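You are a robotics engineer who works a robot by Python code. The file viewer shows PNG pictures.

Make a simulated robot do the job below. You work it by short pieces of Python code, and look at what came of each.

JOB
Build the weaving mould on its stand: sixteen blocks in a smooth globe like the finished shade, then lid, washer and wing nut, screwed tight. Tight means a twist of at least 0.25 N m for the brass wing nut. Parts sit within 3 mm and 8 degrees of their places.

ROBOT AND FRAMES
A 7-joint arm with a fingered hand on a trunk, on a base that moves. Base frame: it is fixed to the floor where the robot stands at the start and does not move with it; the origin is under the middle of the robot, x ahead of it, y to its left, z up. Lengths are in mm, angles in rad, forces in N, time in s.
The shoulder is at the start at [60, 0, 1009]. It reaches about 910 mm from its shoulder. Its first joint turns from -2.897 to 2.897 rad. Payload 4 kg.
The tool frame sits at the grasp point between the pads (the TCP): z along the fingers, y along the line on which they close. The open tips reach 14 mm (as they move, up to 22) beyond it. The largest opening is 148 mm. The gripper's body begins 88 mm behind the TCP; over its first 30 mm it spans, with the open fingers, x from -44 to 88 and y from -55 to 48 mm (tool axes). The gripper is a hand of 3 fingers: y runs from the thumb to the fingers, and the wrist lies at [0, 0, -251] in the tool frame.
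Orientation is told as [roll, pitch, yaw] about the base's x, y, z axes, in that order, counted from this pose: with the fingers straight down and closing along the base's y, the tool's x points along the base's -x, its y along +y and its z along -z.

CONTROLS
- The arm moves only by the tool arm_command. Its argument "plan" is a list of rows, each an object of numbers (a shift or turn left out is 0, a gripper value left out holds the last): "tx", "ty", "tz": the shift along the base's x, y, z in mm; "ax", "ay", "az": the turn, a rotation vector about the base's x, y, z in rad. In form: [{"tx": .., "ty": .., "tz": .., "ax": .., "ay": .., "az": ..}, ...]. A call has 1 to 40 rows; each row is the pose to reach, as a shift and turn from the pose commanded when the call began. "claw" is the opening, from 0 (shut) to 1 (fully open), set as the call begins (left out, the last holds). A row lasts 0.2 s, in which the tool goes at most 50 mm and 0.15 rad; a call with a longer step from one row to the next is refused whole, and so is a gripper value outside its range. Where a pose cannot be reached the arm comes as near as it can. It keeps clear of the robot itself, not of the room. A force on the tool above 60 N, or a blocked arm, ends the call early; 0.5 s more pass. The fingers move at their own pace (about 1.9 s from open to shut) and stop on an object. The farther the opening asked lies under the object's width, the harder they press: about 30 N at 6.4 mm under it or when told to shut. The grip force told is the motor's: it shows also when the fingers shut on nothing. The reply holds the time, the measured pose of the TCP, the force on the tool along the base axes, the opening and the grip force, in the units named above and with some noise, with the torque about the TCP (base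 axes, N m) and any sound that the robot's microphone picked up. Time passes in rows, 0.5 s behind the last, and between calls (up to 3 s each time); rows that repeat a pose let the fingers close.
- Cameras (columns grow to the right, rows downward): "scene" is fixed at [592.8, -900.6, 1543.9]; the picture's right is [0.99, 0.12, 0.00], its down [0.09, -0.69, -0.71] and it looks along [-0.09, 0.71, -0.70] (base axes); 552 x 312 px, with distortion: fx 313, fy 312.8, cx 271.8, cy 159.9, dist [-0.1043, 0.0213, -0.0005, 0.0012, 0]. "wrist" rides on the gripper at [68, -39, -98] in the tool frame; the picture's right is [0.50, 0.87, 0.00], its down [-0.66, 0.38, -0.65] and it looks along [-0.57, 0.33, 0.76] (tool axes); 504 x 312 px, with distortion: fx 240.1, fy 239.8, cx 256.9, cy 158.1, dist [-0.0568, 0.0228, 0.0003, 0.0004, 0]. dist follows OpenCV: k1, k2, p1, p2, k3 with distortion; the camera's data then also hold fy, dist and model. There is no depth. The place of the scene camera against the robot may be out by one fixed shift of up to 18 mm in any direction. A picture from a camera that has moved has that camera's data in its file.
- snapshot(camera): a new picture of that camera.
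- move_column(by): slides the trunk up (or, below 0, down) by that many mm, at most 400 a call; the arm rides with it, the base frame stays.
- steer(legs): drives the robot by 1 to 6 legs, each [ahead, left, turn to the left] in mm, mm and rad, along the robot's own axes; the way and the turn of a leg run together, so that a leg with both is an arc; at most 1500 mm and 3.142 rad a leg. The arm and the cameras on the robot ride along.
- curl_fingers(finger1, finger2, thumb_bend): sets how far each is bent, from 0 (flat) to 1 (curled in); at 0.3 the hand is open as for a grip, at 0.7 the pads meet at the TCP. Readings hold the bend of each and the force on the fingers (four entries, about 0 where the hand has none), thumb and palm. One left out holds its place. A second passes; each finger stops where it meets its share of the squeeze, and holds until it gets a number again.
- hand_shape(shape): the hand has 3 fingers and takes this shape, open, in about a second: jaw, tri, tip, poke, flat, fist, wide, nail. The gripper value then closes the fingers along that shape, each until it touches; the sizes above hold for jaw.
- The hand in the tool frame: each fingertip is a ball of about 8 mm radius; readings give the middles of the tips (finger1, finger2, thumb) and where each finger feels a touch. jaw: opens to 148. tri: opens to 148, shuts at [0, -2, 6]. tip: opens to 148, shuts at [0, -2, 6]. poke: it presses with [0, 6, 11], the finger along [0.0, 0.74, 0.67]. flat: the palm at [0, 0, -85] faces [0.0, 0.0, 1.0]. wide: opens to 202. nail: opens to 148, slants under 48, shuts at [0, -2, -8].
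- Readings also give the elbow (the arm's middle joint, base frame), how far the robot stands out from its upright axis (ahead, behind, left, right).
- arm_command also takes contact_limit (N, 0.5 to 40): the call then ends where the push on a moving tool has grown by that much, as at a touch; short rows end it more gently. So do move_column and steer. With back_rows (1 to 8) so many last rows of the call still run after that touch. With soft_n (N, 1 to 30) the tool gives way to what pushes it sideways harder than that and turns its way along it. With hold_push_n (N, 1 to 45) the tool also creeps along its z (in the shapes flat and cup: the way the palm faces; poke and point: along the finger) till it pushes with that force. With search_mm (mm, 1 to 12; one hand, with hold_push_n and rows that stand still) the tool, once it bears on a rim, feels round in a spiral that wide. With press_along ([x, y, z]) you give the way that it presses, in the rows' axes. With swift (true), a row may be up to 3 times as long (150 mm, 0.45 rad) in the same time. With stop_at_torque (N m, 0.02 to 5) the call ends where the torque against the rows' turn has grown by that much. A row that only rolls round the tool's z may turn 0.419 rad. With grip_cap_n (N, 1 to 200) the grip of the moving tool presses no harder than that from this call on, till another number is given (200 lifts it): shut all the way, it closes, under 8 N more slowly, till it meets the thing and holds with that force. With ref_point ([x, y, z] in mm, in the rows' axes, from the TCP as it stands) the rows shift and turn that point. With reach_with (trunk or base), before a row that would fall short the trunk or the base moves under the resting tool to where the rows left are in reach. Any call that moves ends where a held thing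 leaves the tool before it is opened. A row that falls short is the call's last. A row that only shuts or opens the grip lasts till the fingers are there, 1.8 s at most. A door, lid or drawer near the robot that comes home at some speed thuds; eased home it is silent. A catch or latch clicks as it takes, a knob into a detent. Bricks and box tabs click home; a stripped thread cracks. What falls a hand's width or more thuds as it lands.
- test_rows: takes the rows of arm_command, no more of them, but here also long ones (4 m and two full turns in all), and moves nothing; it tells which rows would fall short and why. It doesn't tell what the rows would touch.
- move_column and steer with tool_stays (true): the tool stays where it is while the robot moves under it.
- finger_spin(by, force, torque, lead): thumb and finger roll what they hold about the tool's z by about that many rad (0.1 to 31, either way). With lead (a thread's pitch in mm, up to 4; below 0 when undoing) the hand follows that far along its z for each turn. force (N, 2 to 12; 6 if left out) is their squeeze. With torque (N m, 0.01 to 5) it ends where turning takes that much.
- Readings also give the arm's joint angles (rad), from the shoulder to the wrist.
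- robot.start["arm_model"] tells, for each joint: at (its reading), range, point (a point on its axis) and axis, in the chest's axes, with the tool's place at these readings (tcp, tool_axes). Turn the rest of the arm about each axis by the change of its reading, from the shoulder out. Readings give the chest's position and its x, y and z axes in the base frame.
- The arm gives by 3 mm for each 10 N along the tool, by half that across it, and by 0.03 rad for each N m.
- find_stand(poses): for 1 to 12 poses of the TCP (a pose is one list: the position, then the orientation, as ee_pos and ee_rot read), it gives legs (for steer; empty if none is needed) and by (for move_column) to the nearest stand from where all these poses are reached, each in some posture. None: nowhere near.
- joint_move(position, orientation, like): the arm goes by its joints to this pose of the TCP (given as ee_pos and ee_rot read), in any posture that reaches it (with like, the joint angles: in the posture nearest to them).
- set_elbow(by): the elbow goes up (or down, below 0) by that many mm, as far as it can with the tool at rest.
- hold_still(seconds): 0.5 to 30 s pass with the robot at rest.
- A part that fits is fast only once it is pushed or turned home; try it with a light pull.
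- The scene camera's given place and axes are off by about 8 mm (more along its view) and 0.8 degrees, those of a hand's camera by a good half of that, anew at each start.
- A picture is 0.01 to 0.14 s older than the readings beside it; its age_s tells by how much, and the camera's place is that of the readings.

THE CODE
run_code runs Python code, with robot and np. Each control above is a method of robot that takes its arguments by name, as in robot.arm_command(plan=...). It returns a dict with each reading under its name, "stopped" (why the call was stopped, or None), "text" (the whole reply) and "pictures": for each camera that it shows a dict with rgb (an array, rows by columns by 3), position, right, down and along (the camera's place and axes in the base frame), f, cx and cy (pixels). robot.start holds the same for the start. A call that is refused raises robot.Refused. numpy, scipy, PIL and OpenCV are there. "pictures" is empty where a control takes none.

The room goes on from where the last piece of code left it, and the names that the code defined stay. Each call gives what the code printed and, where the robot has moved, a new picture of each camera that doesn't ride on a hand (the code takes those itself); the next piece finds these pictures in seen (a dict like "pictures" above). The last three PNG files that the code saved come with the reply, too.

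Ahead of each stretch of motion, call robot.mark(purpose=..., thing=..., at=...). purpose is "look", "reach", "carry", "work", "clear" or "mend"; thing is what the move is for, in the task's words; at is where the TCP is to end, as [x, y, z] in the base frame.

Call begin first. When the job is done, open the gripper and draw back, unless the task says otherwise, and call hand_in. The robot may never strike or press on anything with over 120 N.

Request:
begin()

```text
The code runs in /workdir/runs/start0.
time_s: 0.0
ee_pos: [192.4, -264.1, 1044.0]
ee_rot: [-0.001, 0.002, 0.001]
wrist_force: [1.2, -0.2, -0.5]
moment: [0.01, -0.04, -0.01]
width: 148.2
grip_force: 0.1
shape: jaw
bend: [0.3, 0.3, 0.3]
finger forces: [0.1, 0.0, 0.1, 0.0, 0.0, 0.1]
fingertips: [[71.8, 41.4, 5.7], [-71.1, 41.1, 5.7], [0.5, -82.2, 5.4]]
joint angles: [-0.201, -0.428, -0.986, 2.019, -0.36, 1.381, -2.243]
elbow: [-50.2, -51.7, 1323.8]
trunk travel left (down, up): [-444.0, 146.0]
robot x, y, heading: [-2.4, -0.1, -0.001]
stands out: [276.0, 285.0, 316.0, 356.0]
chest position: [0.1, -0.5, 1009.4]
chest axes: [[1.0, 0.0, 0.0001], [0.0, 1.0, 0.0], [-0.0001, 0.0, 1.0]]
at 0 s; pictures: scene
```

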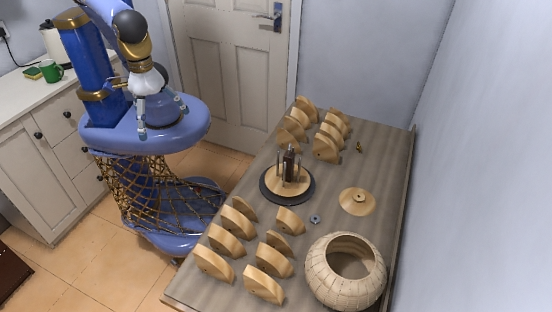

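```python
import numpy as np, cv2, os, json
from PIL import Image
print(robot.start.keys())
for k,v in robot.start.items():
    if k not in ('pictures','text'): print(k, v)
p=robot.start['pictures']['scene']
print({k:v for k,v in p.items() if k!='rgb'})
ims=[]
for i in range(8):
    r=robot.snapshot(camera='scene'); ims.append(r['pictures']['scene']['rgb'].astype(float))
sc=np.mean(ims,0)
np.save('sc0.npy',sc)
def save(name,im,s=1,box=None):
    if box is not None: im=im[box[1]:box[3],box[0]:box[2]]
    im=np.clip(im,0,255).astype(np.uint8)
    im=cv2.resize(im,None,fx=s,fy=s,interpolation=cv2.INTER_CUBIC)
    Image.fromarray(im).save(name)
save('a.png',sc,5,(150,80,430,312))
r=robot.snapshot(camera='wrist'); w=r['pictures']['wrist']
print({k:v for k,v in w.items() if k!='rgb'})
save('b.png',w['rgb'],2)
print(r['text'])
```

```text
dict_keys(['stopped', 'text', 'time_s', 'ee_pos', 'ee_rot', 'wrist_force', 'moment', 'width', 'grip_force', 'shape', 'bend', 'finger forces', 'fingertips', 'joint angles', 'elbow', 'trunk travel left (down, up)', 'robot x, y, heading', 'stands out', 'chest position', 'chest axes', 'pictures', 'arm_model'])
stopped None
time_s 0.0
ee_pos [192.4, -264.1, 1044.0]
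ee_rot [-0.001, 0.002, 0.001]
wrist_force [1.2, -0.2, -0.5]
moment [0.01, -0.04, -0.01]
width 148.2
grip_force 0.1
shape jaw
bend [0.3, 0.3, 0.3]
finger forces [0.1, 0.0, 0.1, 0.0, 0.0, 0.1]
fingertips [[71.8, 41.4, 5.7], [-71.1, 41.1, 5.7], [0.5, -82.2, 5.4]]
joint angles [-0.201, -0.428, -0.986, 2.019, -0.36, 1.381, -2.243]
elbow [-50.2, -51.7, 1323.8]
trunk travel left (down, up) [-444.0, 146.0]
robot x, y, heading [-2.4, -0.1, -0.001]
stands out [276.0, 285.0, 316.0, 356.0]
chest position [0.1, -0.5, 1009.4]
chest axes [[1.0, 0.0, 0.0001], [0.0, 1.0, 0.0], [-0.0001, 0.0, 1.0]]
arm_model {'at': [-0.20054, -0.42691, -0.98646, 2.01935, -0.35936, 1.38073, -2.24188], 'range': [[-2.86234, 2.86234], [-1.46608, 2.05949], [-2.56563, 2.56563], [0.03491, 2.56563], [-2.86234, 2.86234], [-2.00713, 2.00713], [-3.00197, 3.00197]], 'point': [[60.0, 0.0, -161.7], [60.1, 0.0, 0.2], [19.1, -8.3, 92.1], [-52.5, -54.0, 314.9], [24.2, -131.2, 328.9], [193.3, -265.5, 287.4], [193.3, -265.5, 217.4]], 'axis': [[-0.0001, 0.0, -1.0], [-0.1991, 0.98, 0.0], [-0.4058, -0.0825, 0.9102], [0.6342, 0.6918, 0.3454], [0.769, -0.6107, -0.1889], [0.6219, 0.7831, 0.0001], [0.0001, 0.0001, -1.0]], 'slides': [False, False, False, False, False, False, False], 'tcp': [193.3, -265.5, 36.7], 'tool_axes': [[-1.0, 0.0, -0.0001], [0.0, 1.0, 0.0001], [0.0001, 0.0001, -1.0]]}
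{'position': array([ 592.8, -900.6, 1543.9]), 'right': array([0.9922, 0.1247, 0.    ]), 'down': array([ 0.0873, -0.6944, -0.7142]), 'along': array([-0.089 ,  0.7087, -0.6999]), 'f': 313.0, 'cx': 271.8, 'cy': 159.9, 'fy': 312.8, 'dist': array([-0.1043,  0.0213, -0.0005,  0.0012,  0.    ]), 'model': 'radial', 'age_s': 0.042}
{'position': array([ 124.3, -303.5, 1142.6]), 'right': array([-0.5009,  0.8655, -0.0009]), 'down': array([0.6537, 0.379 , 0.655 ]), 'along': array([ 0.5673,  0.3274, -0.7556]), 'f': 240.1, 'cx': 256.9, 'cy': 158.1, 'fy': 239.8, 'dist': array([-0.0568,  0.0228,  0.0003,  0.0004,  0.    ]), 'model': 'radial', 'age_s': 0.034}
taken
at 0 s; pictures: a.png, b.png
```

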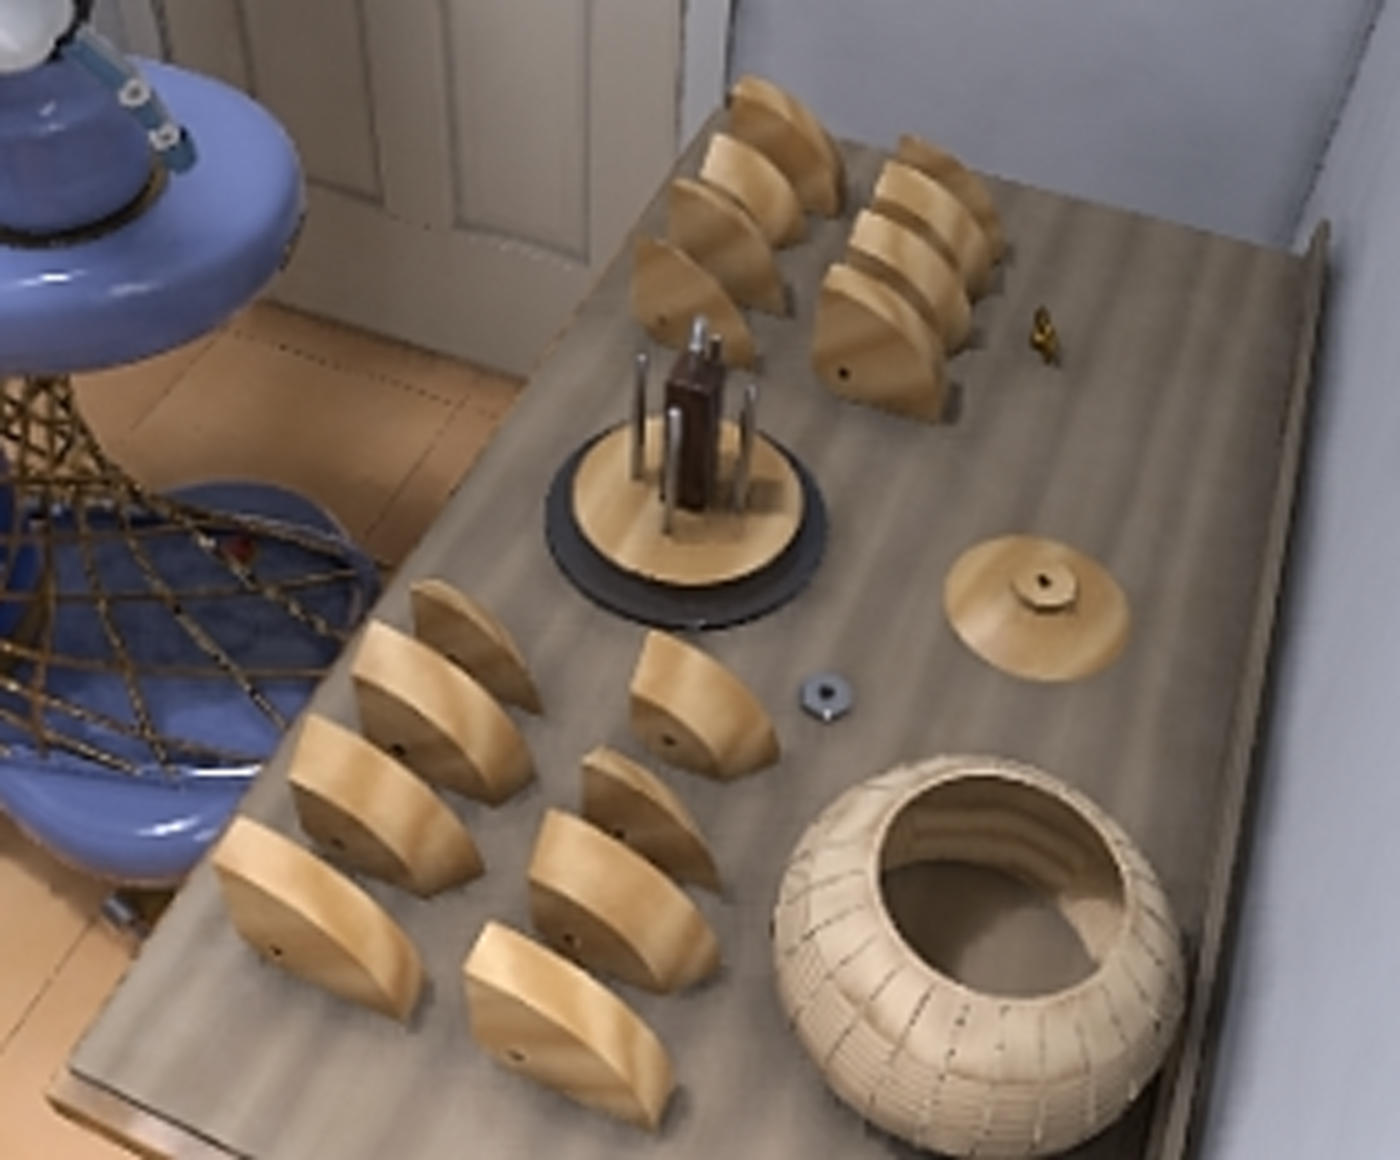

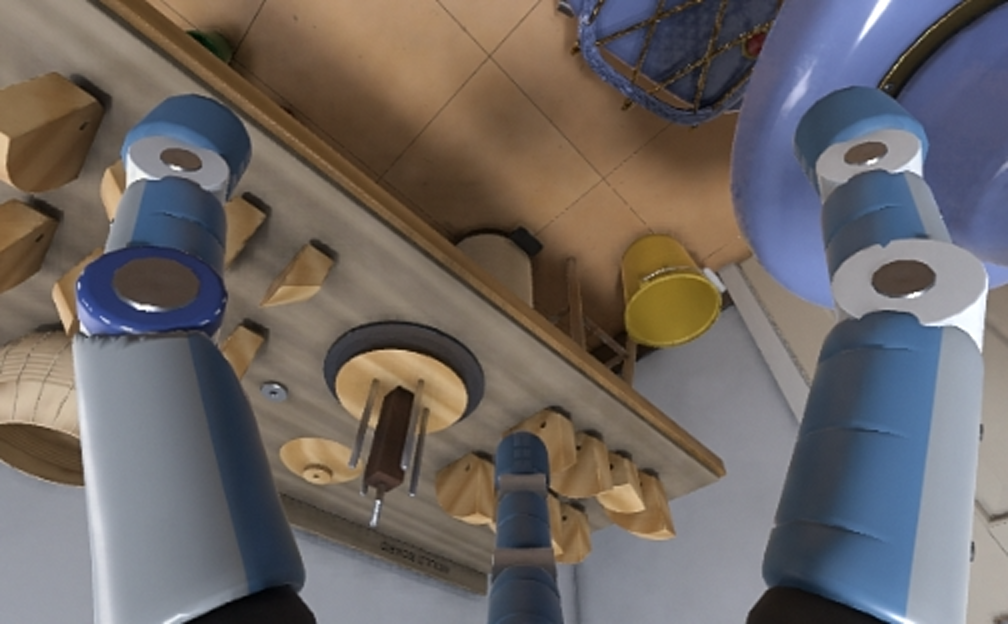

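```python
def avg(cam,n=8):
    ims=[]
    for i in range(n):
        r=robot.snapshot(camera=cam); p=r['pictures'][cam]; ims.append(p['rgb'].astype(float))
    q=dict(p); q['rgb']=np.mean(ims,0); return q
S0=avg('scene',16); W0=avg('wrist',16)
def save(name,im,s=1,box=None,gam=1.0):
    if box is not None: im=im[box[1]:box[3],box[0]:box[2]]
    im=np.clip(im,0,255).astype(np.float32)
    im=cv2.resize(im,None,fx=s,fy=s,interpolation=cv2.INTER_LANCZOS4)
    im=255*(np.clip(im,0,255)/255)**gam
    Image.fromarray(np.clip(im,0,255).astype(np.uint8)).save(name)
save('a.png',S0['rgb'],10,(250,88,380,212),0.8)
save('b.png',S0['rgb'],10,(185,188,330,312),0.8)
save('c.png',W0['rgb'],4,(0,20,370,312),0.8)
```

```text
at 0 s; pictures: a.png, b.png, c.png
```

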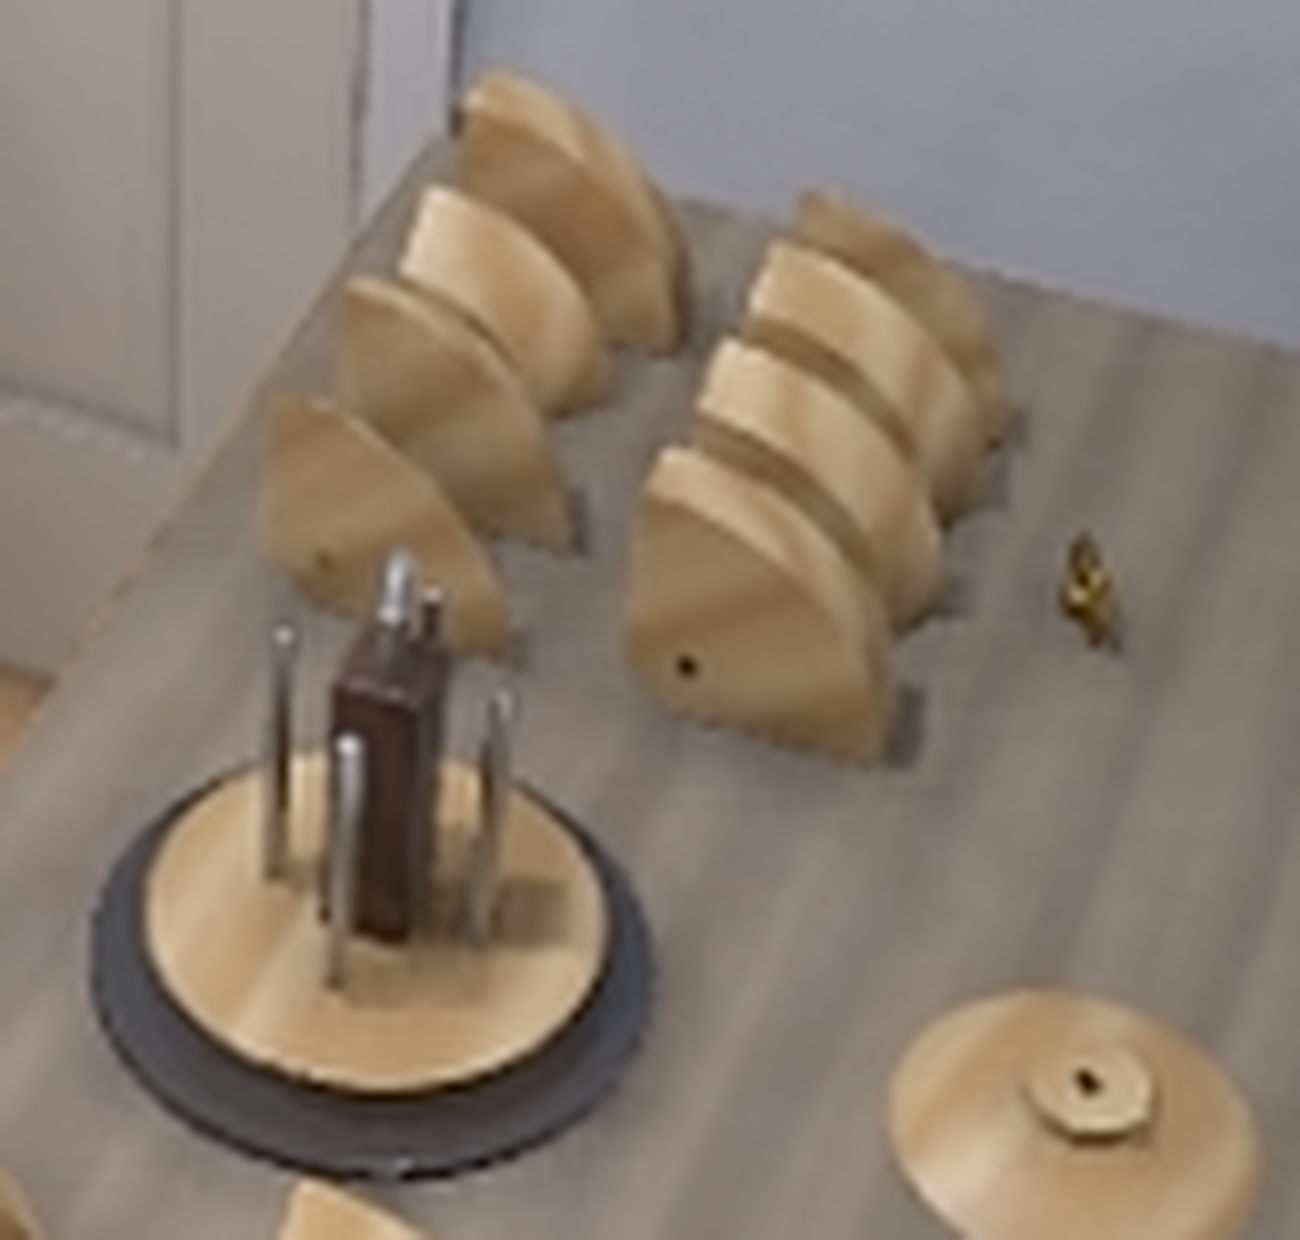

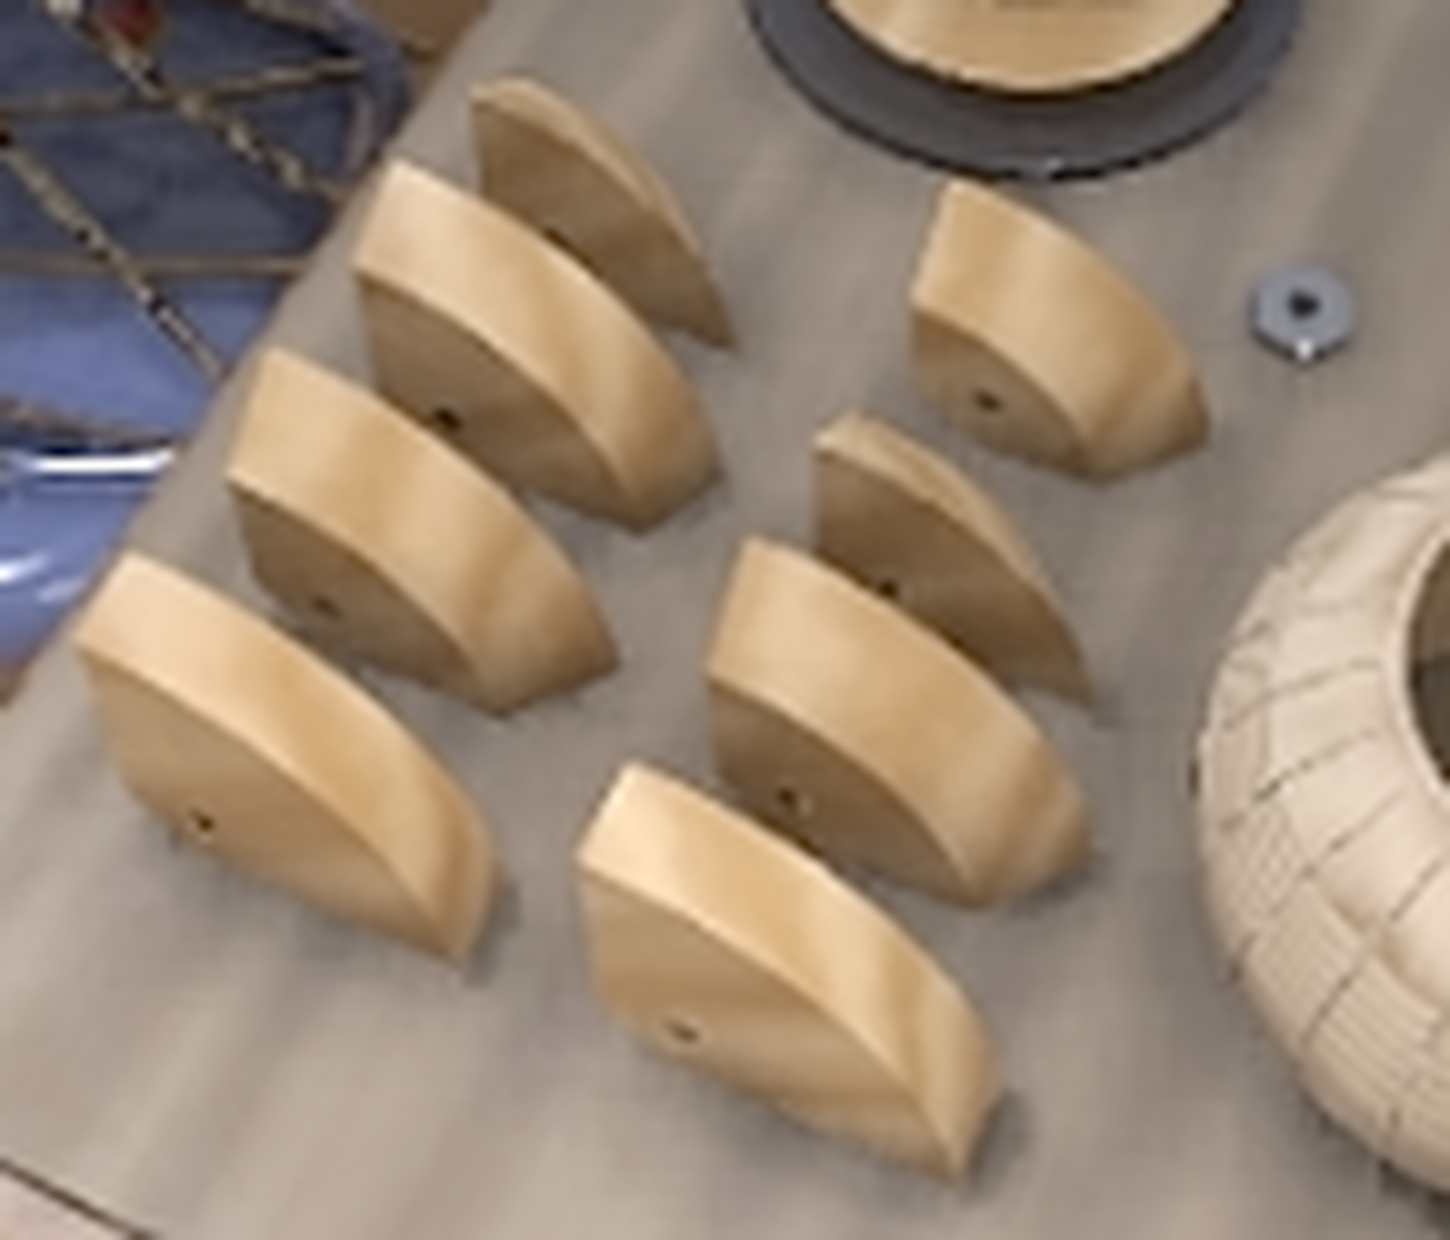

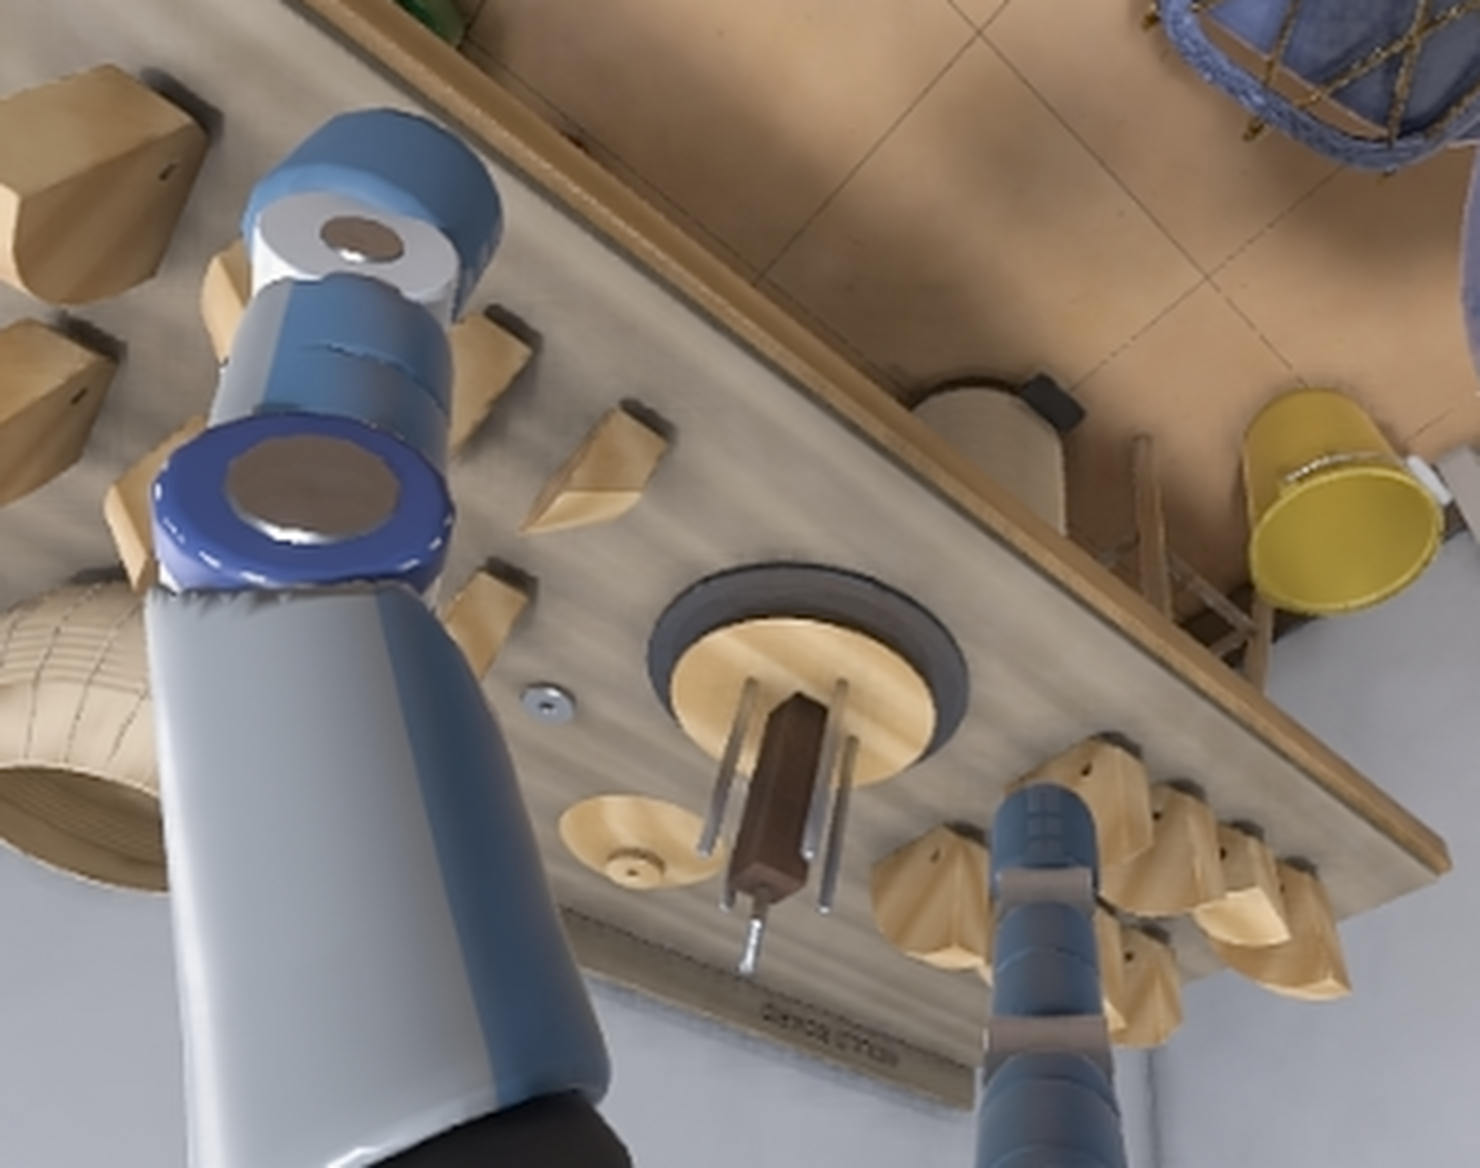

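```python
def K_(c): return np.array([[c['f'],0,c['cx']],[0,c['fy'],c['cy']],[0,0,1.]])
def Rc(c): return np.array([c['right'],c['down'],c['along']],float)
def ray(c,uv):
    uv=np.array(uv,float).reshape(-1,1,2)
    n=cv2.undistortPointsIter(uv,K_(c),np.array(c['dist'],float),None,None,(3,50,1e-9)).reshape(-1,2)
    d=np.c_[n,np.ones(len(n))]@Rc(c)
    return d/np.linalg.norm(d,axis=1,keepdims=True)
def proj(c,P):
    P=np.array(P,float).reshape(-1,3)
    q=(P-c['position'])@Rc(c).T
    x=q[:,0]/q[:,2]; y=q[:,1]/q[:,2]; r2=x*x+y*y
    k1,k2,p1,p2,k3=c['dist']
    f=1+k1*r2+k2*r2*r2+k3*r2**3
    xd=x*f+2*p1*x*y+p2*(r2+2*x*x); yd=y*f+p1*(r2+2*y*y)+2*p2*x*y
    return np.c_[c['f']*xd+c['cx'],c['fy']*yd+c['cy']]
def onz(c,uv,z):
    d=ray(c,uv); t=(z-c['position'][2])/d[:,2]
    return c['position']+d*t[:,None]
def tri(obs):
    A=np.zeros((3,3));b=np.zeros(3)
    for c,uv in obs:
        d=ray(c,uv)[0]; M=np.eye(3)-np.outer(d,d); A+=M; b+=M@c['position']
    P=np.linalg.solve(A,b)
    return P,[np.round(proj(c,P)[0]-uv,2) for c,uv in obs]
def px(u,v,s,x0,y0): return np.array([(u+.5)/s-.5+x0,(v+.5)/s-.5+y0])
a=lambda u,v:px(u,v,10,250,88); b=lambda u,v:px(u,v,10,185,188); c=lambda u,v:px(u,v,4,0,20)
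np.set_printoptions(precision=1,suppress=True,linewidth=160)
for n,s,w in [('washer',b(1303,303),c(547,706)),('lid hole',a(1087,1081),c(631,873)),('stud top',a(402,555),c(746,970)),
  ('rod -x top',a(285,630),c(808,855)),('rod -y top',a(347,745),c(705,852)),('rod +y top',a(432,598),c(825,910)),('rod +x top',a(505,698),c(726,908)),
  ('rod -x bot',a(275,880),c(843,680)),('rod -y bot',a(335,990),c(752,680)),('dot',a(687,665),c(937,856)),('dot2',a(322,562),c(1087,770)),('corner',a(445,135),c(1447,865)),
  ('b tip',b(735,350),c(523,530))]:
    print(n,*tri([(S0,s),(W0,w)]))
```

```text
washer [ 655.4 -337.6  766.1] [array([ 0.9, -1.5]), array([-1., -2.])]
lid hole [ 787.8 -247.2  782.6] [array([ 0.8, -1.9]), array([-0.9, -2. ])]
stud top [ 559.6 -203.9  937.1] [array([ 0.4, -1.2]), array([-0.9, -1.9])]
rod -x top [ 524.5 -194.7  893.6] [array([ 0.3, -1. ]), array([-0.7, -1.5])]
rod -y top [ 548.6 -238.5  891.8] [array([ 0.6, -1.4]), array([-1. , -2.2])]
rod +y top [ 568.4 -169.7  892.1] [array([ 0.5, -1.6]), array([-1.1, -2.4])]
rod +x top [ 593.7 -213.3  892.4] [array([ 0.5, -1.4]), array([-0.9, -2. ])]
rod -x bot [ 523.8 -195.   782.4] [array([ 0.6, -1.2]), array([-0.9, -1.8])]
rod -y bot [ 548.7 -239.8  782.6] [array([ 0.8, -1.5]), array([-1. , -2.1])]
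dot [657.4 -71.1 782.5] [array([ 0.5, -1.6]), array([-1., -2.])]
dot2 [522.5 -35.6 784.5] [array([ 0.4, -1.4]), array([-1.1, -1.9])]
corner [543. 317. 737.] [array([ 0.1, -0.7]), array([-0.7, -0.8])]
b tip [ 494.5 -379.4  782.3] [array([ 2.6, -3.4]), array([-3.1, -5.7])]
at 0 s; pictures: none, as the robot has not moved
```

```python
zt=757
def vert(c,uvb,uvt,z):
    B=onz(c,uvb,z)[0]; d=ray(c,uvt)[0]; o=c['position']
    t=((B-o)[:2]@d[:2])/(d[:2]@d[:2]); return B,o+t*d
for n,pts in [('A',[(128,785),(458,965),(500,870)]),('E',[(598,990),(955,1180),(1000,1090)]),('F',[(720,775),(985,908),(1090,840)]),('H',[(915,385),(1098,485),(1210,435)]),('B',[(250,580),(500,715),(620,660)]),('C',[(375,395),(640,532),(722,480)])]:
    print(n,onz(S0,[b(*q) for q in pts],zt).tolist())
print(vert(S0,b(128,785),b(78,640),zt))
print(vert(S0,b(598,990),b(578,858),zt))
print(vert(S0,b(720,775),b(706,668),zt))
print(vert(S0,b(915,385),b(912,298),zt))
print('a',onz(S0,[a(628,655),a(868,765)],zt))
print(vert(S0,a(628,655),a(645,495),zt))
print('plate',onz(S0,[a(145,910),a(608,915),a(385,1092)],782))
print('base',onz(S0,[a(90,965),a(657,975),a(385,1180)],760))
print('lid',onz(S0,[a(888,1090),a(1260,1160),a(1035,988)],760))
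print(onz(S0,[(162,298),(414,128),(292,106),(385,312)],zt))
save('a.png',S0['rgb'],8,(290,170,420,312),0.8)
save('b.png',W0['rgb'],10,(205,190,350,295),0.8)
save('c.png',W0['rgb'],8,(0,25,180,200),0.8)
```

```text
A [[343.88422748281255, -536.4825772230604, 757.0], [443.338401767896, -573.7005064638954, 757.0], [448.88407375502004, -546.3963094607159, 757.0]]
E [[480.56986386735457, -575.4310108499192, 757.0], [577.0021807058428, -612.4535694297749, 757.0], [585.8136859995882, -588.3814755721089, 757.0]]
F [[502.37254989622465, -511.6806118985135, 757.0], [577.1538555035117, -540.4172997518647, 757.0], [602.9549671767633, -517.986116169146, 757.0]]
H [[540.1715255484323, -380.60433898979863, 757.0], [596.6623727814192, -408.2093404373256, 757.0], [627.9864932995297, -387.3249543789476, 757.0]]
B [[360.7678085185894, -470.41952092951885, 757.0], [439.776182462858, -501.9916620060688, 757.0], [469.4502755959697, -481.077659642144, 757.0]]
C [[381.75080021167554, -404.78655165316775, 757.0], [467.8978813010924, -440.1944342070458, 757.0], [488.47736906731757, -420.112631921876, 757.0]]
(array([ 343.9, -536.5,  757. ]), array([ 344.8, -535.9,  834.9]))
(array([ 480.6, -575.4,  757. ]), array([ 480.8, -575.3,  833.6]))
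(array([ 502.4, -511.7,  757. ]), array([ 501. , -512. ,  816.2]))
(array([ 540.2, -380.6,  757. ]), array([ 538.9, -380.7,  801.4]))
a [[636.3 -49.5 757. ]
 [723.2 -96.2 757. ]]
(array([636.3, -49.5, 757. ]), array([635.3, -49.4, 833.9]))
plate [[ 481.6 -219.1  782. ]
 [ 632.5 -202.4  782. ]
 [ 566.5 -285.4  782. ]]
base [[ 463.8 -226.1  760. ]
 [ 650.8 -207.1  760. ]
 [ 568.8 -302.7  760. ]]
lid [[ 726.2 -247.2  760. ]
 [ 843.7 -262.1  760. ]
 [ 776.  -197.7  760. ]]
[[ 278.5 -635.6  757. ]
 [1048.4  154.6  757. ]
 [ 538.3  241.7  757. ]
 [ 835.7 -600.6  757. ]]
at 0 s; pictures: a.png, b.png, c.png
```

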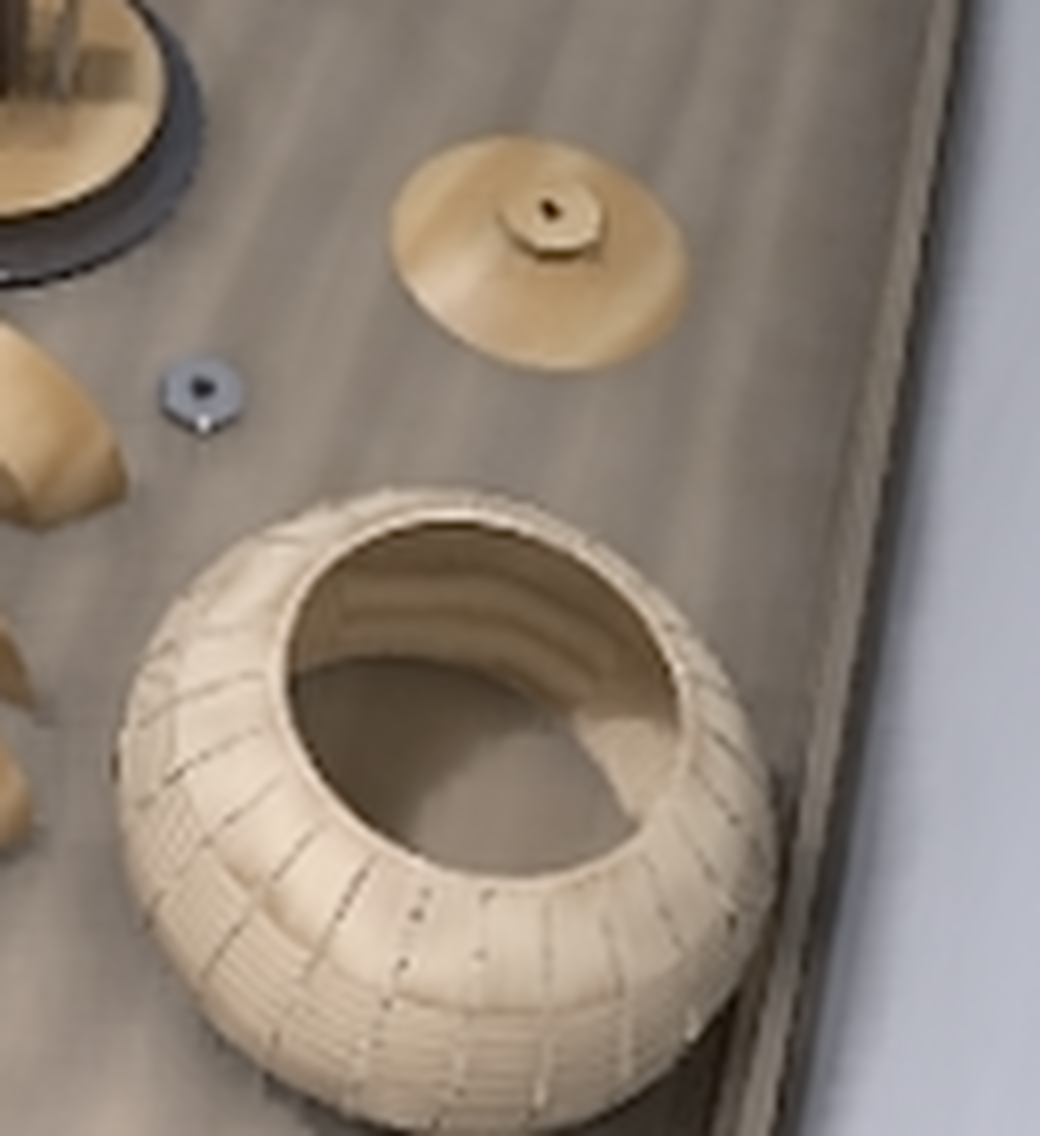

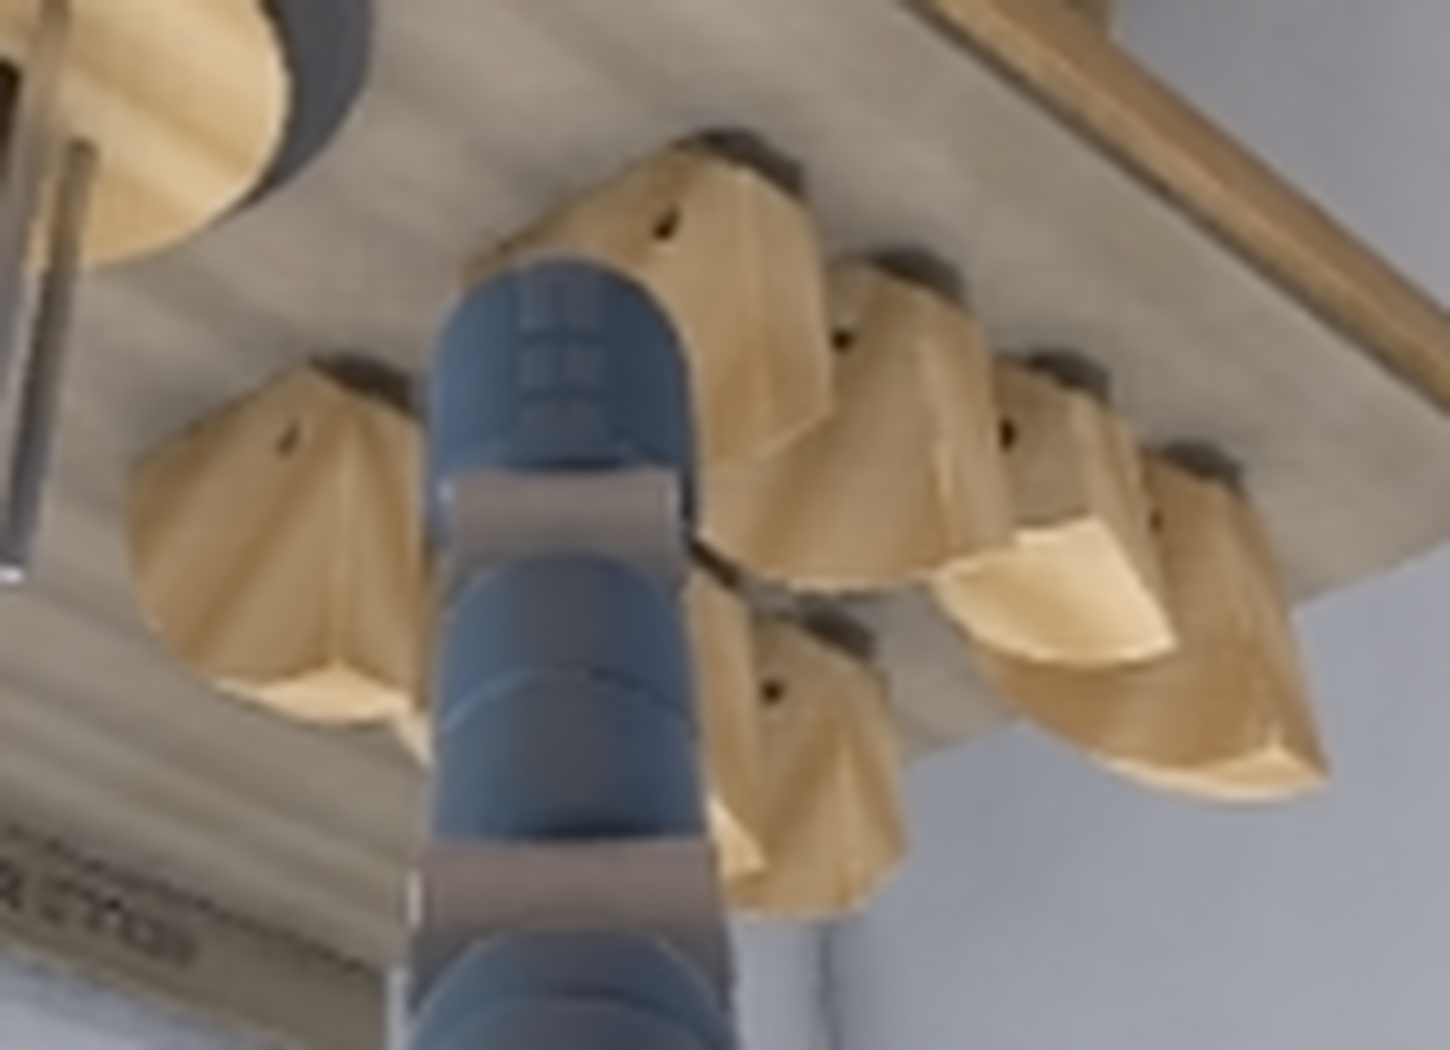

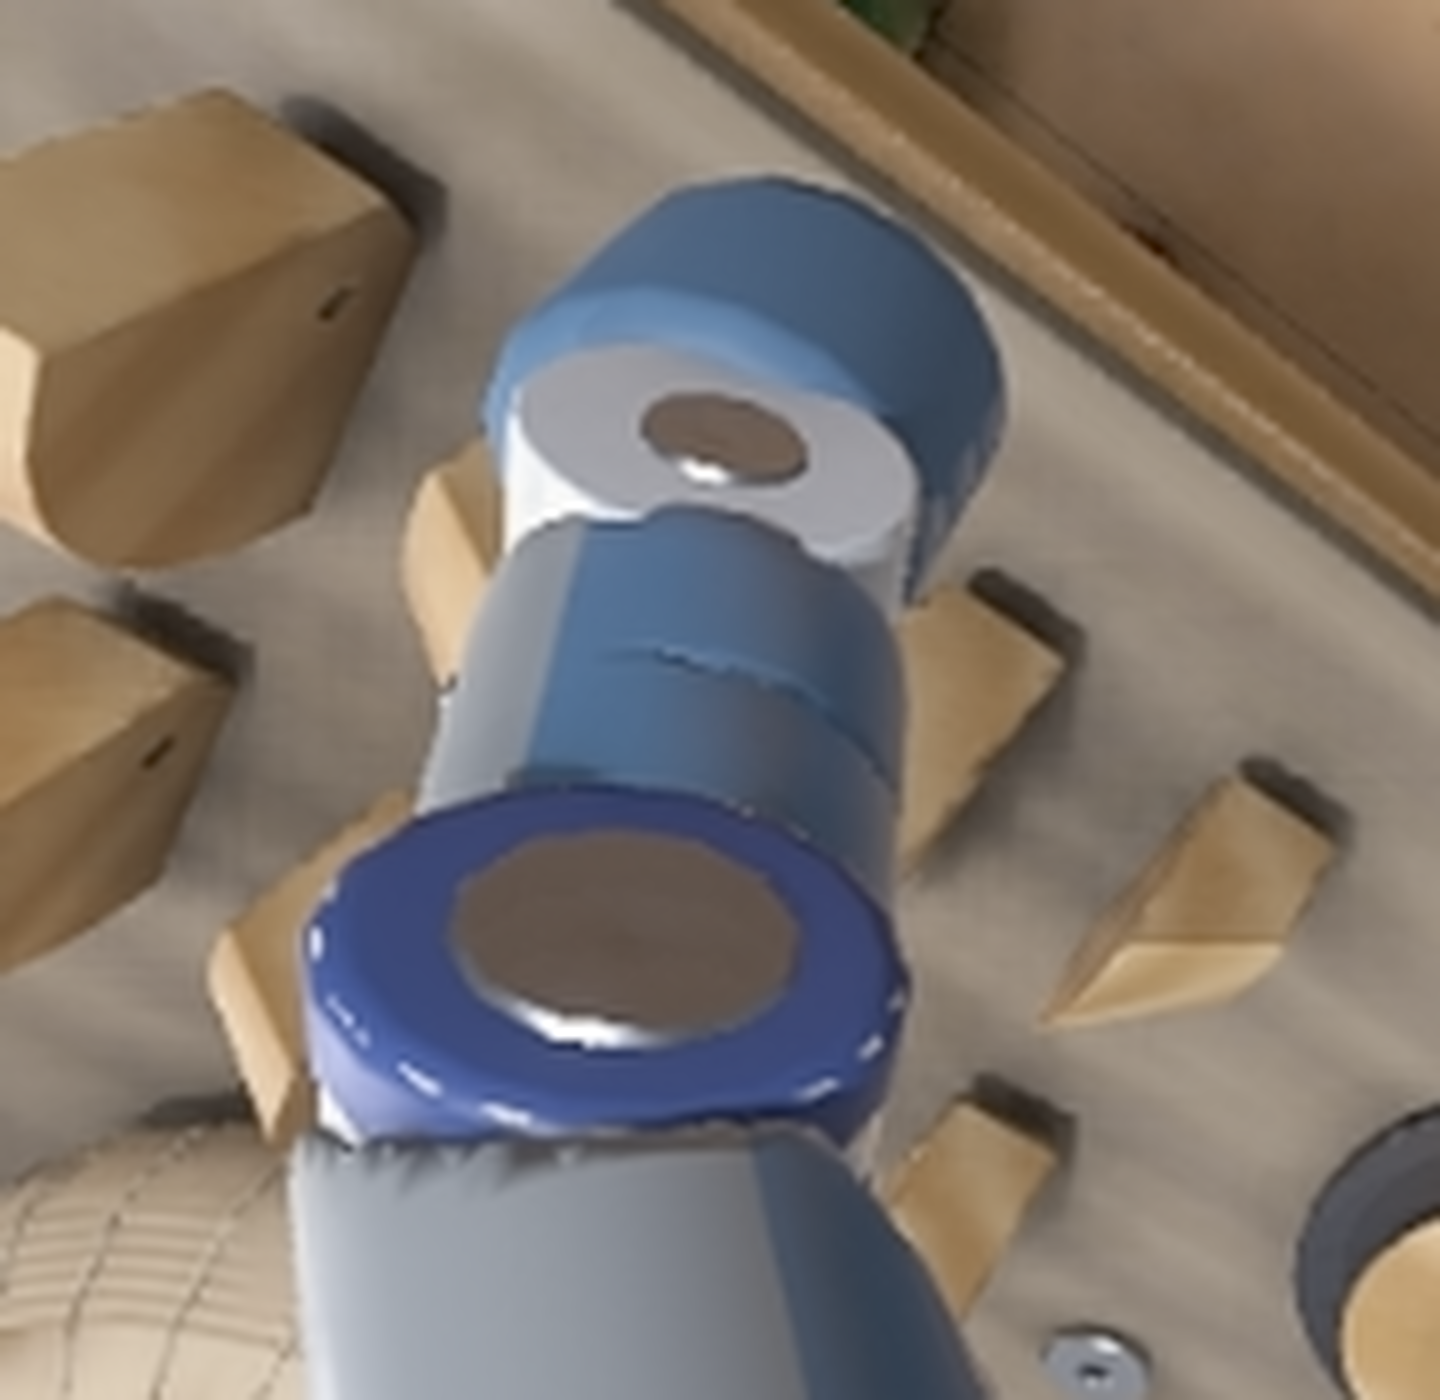

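```python
save('a.png',S0['rgb'],5,(40,0,260,270),0.8)
save('b.png',S0['rgb'],12,(110,40,210,150),0.8)
save('c.png',W0['rgb'],3,None,0.8)
print(tri([(S0,a(335,690)),(W0,c(765,866))]))
print(tri([(S0,a(392,660)),(W0,c(765,888))]))
print([m for m in dir(robot) if not m.startswith('_')])
```

```text
(array([ 543. , -211.7,  891.3]), [array([ 0.8, -2.1]), array([-1.6, -3.3])])
(array([ 558.6, -204.1,  895.5]), [array([ 0.5, -1.4]), array([-1. , -2.1])])
['Refused', 'start']
at 0 s; pictures: a.png, b.png, c.png
```

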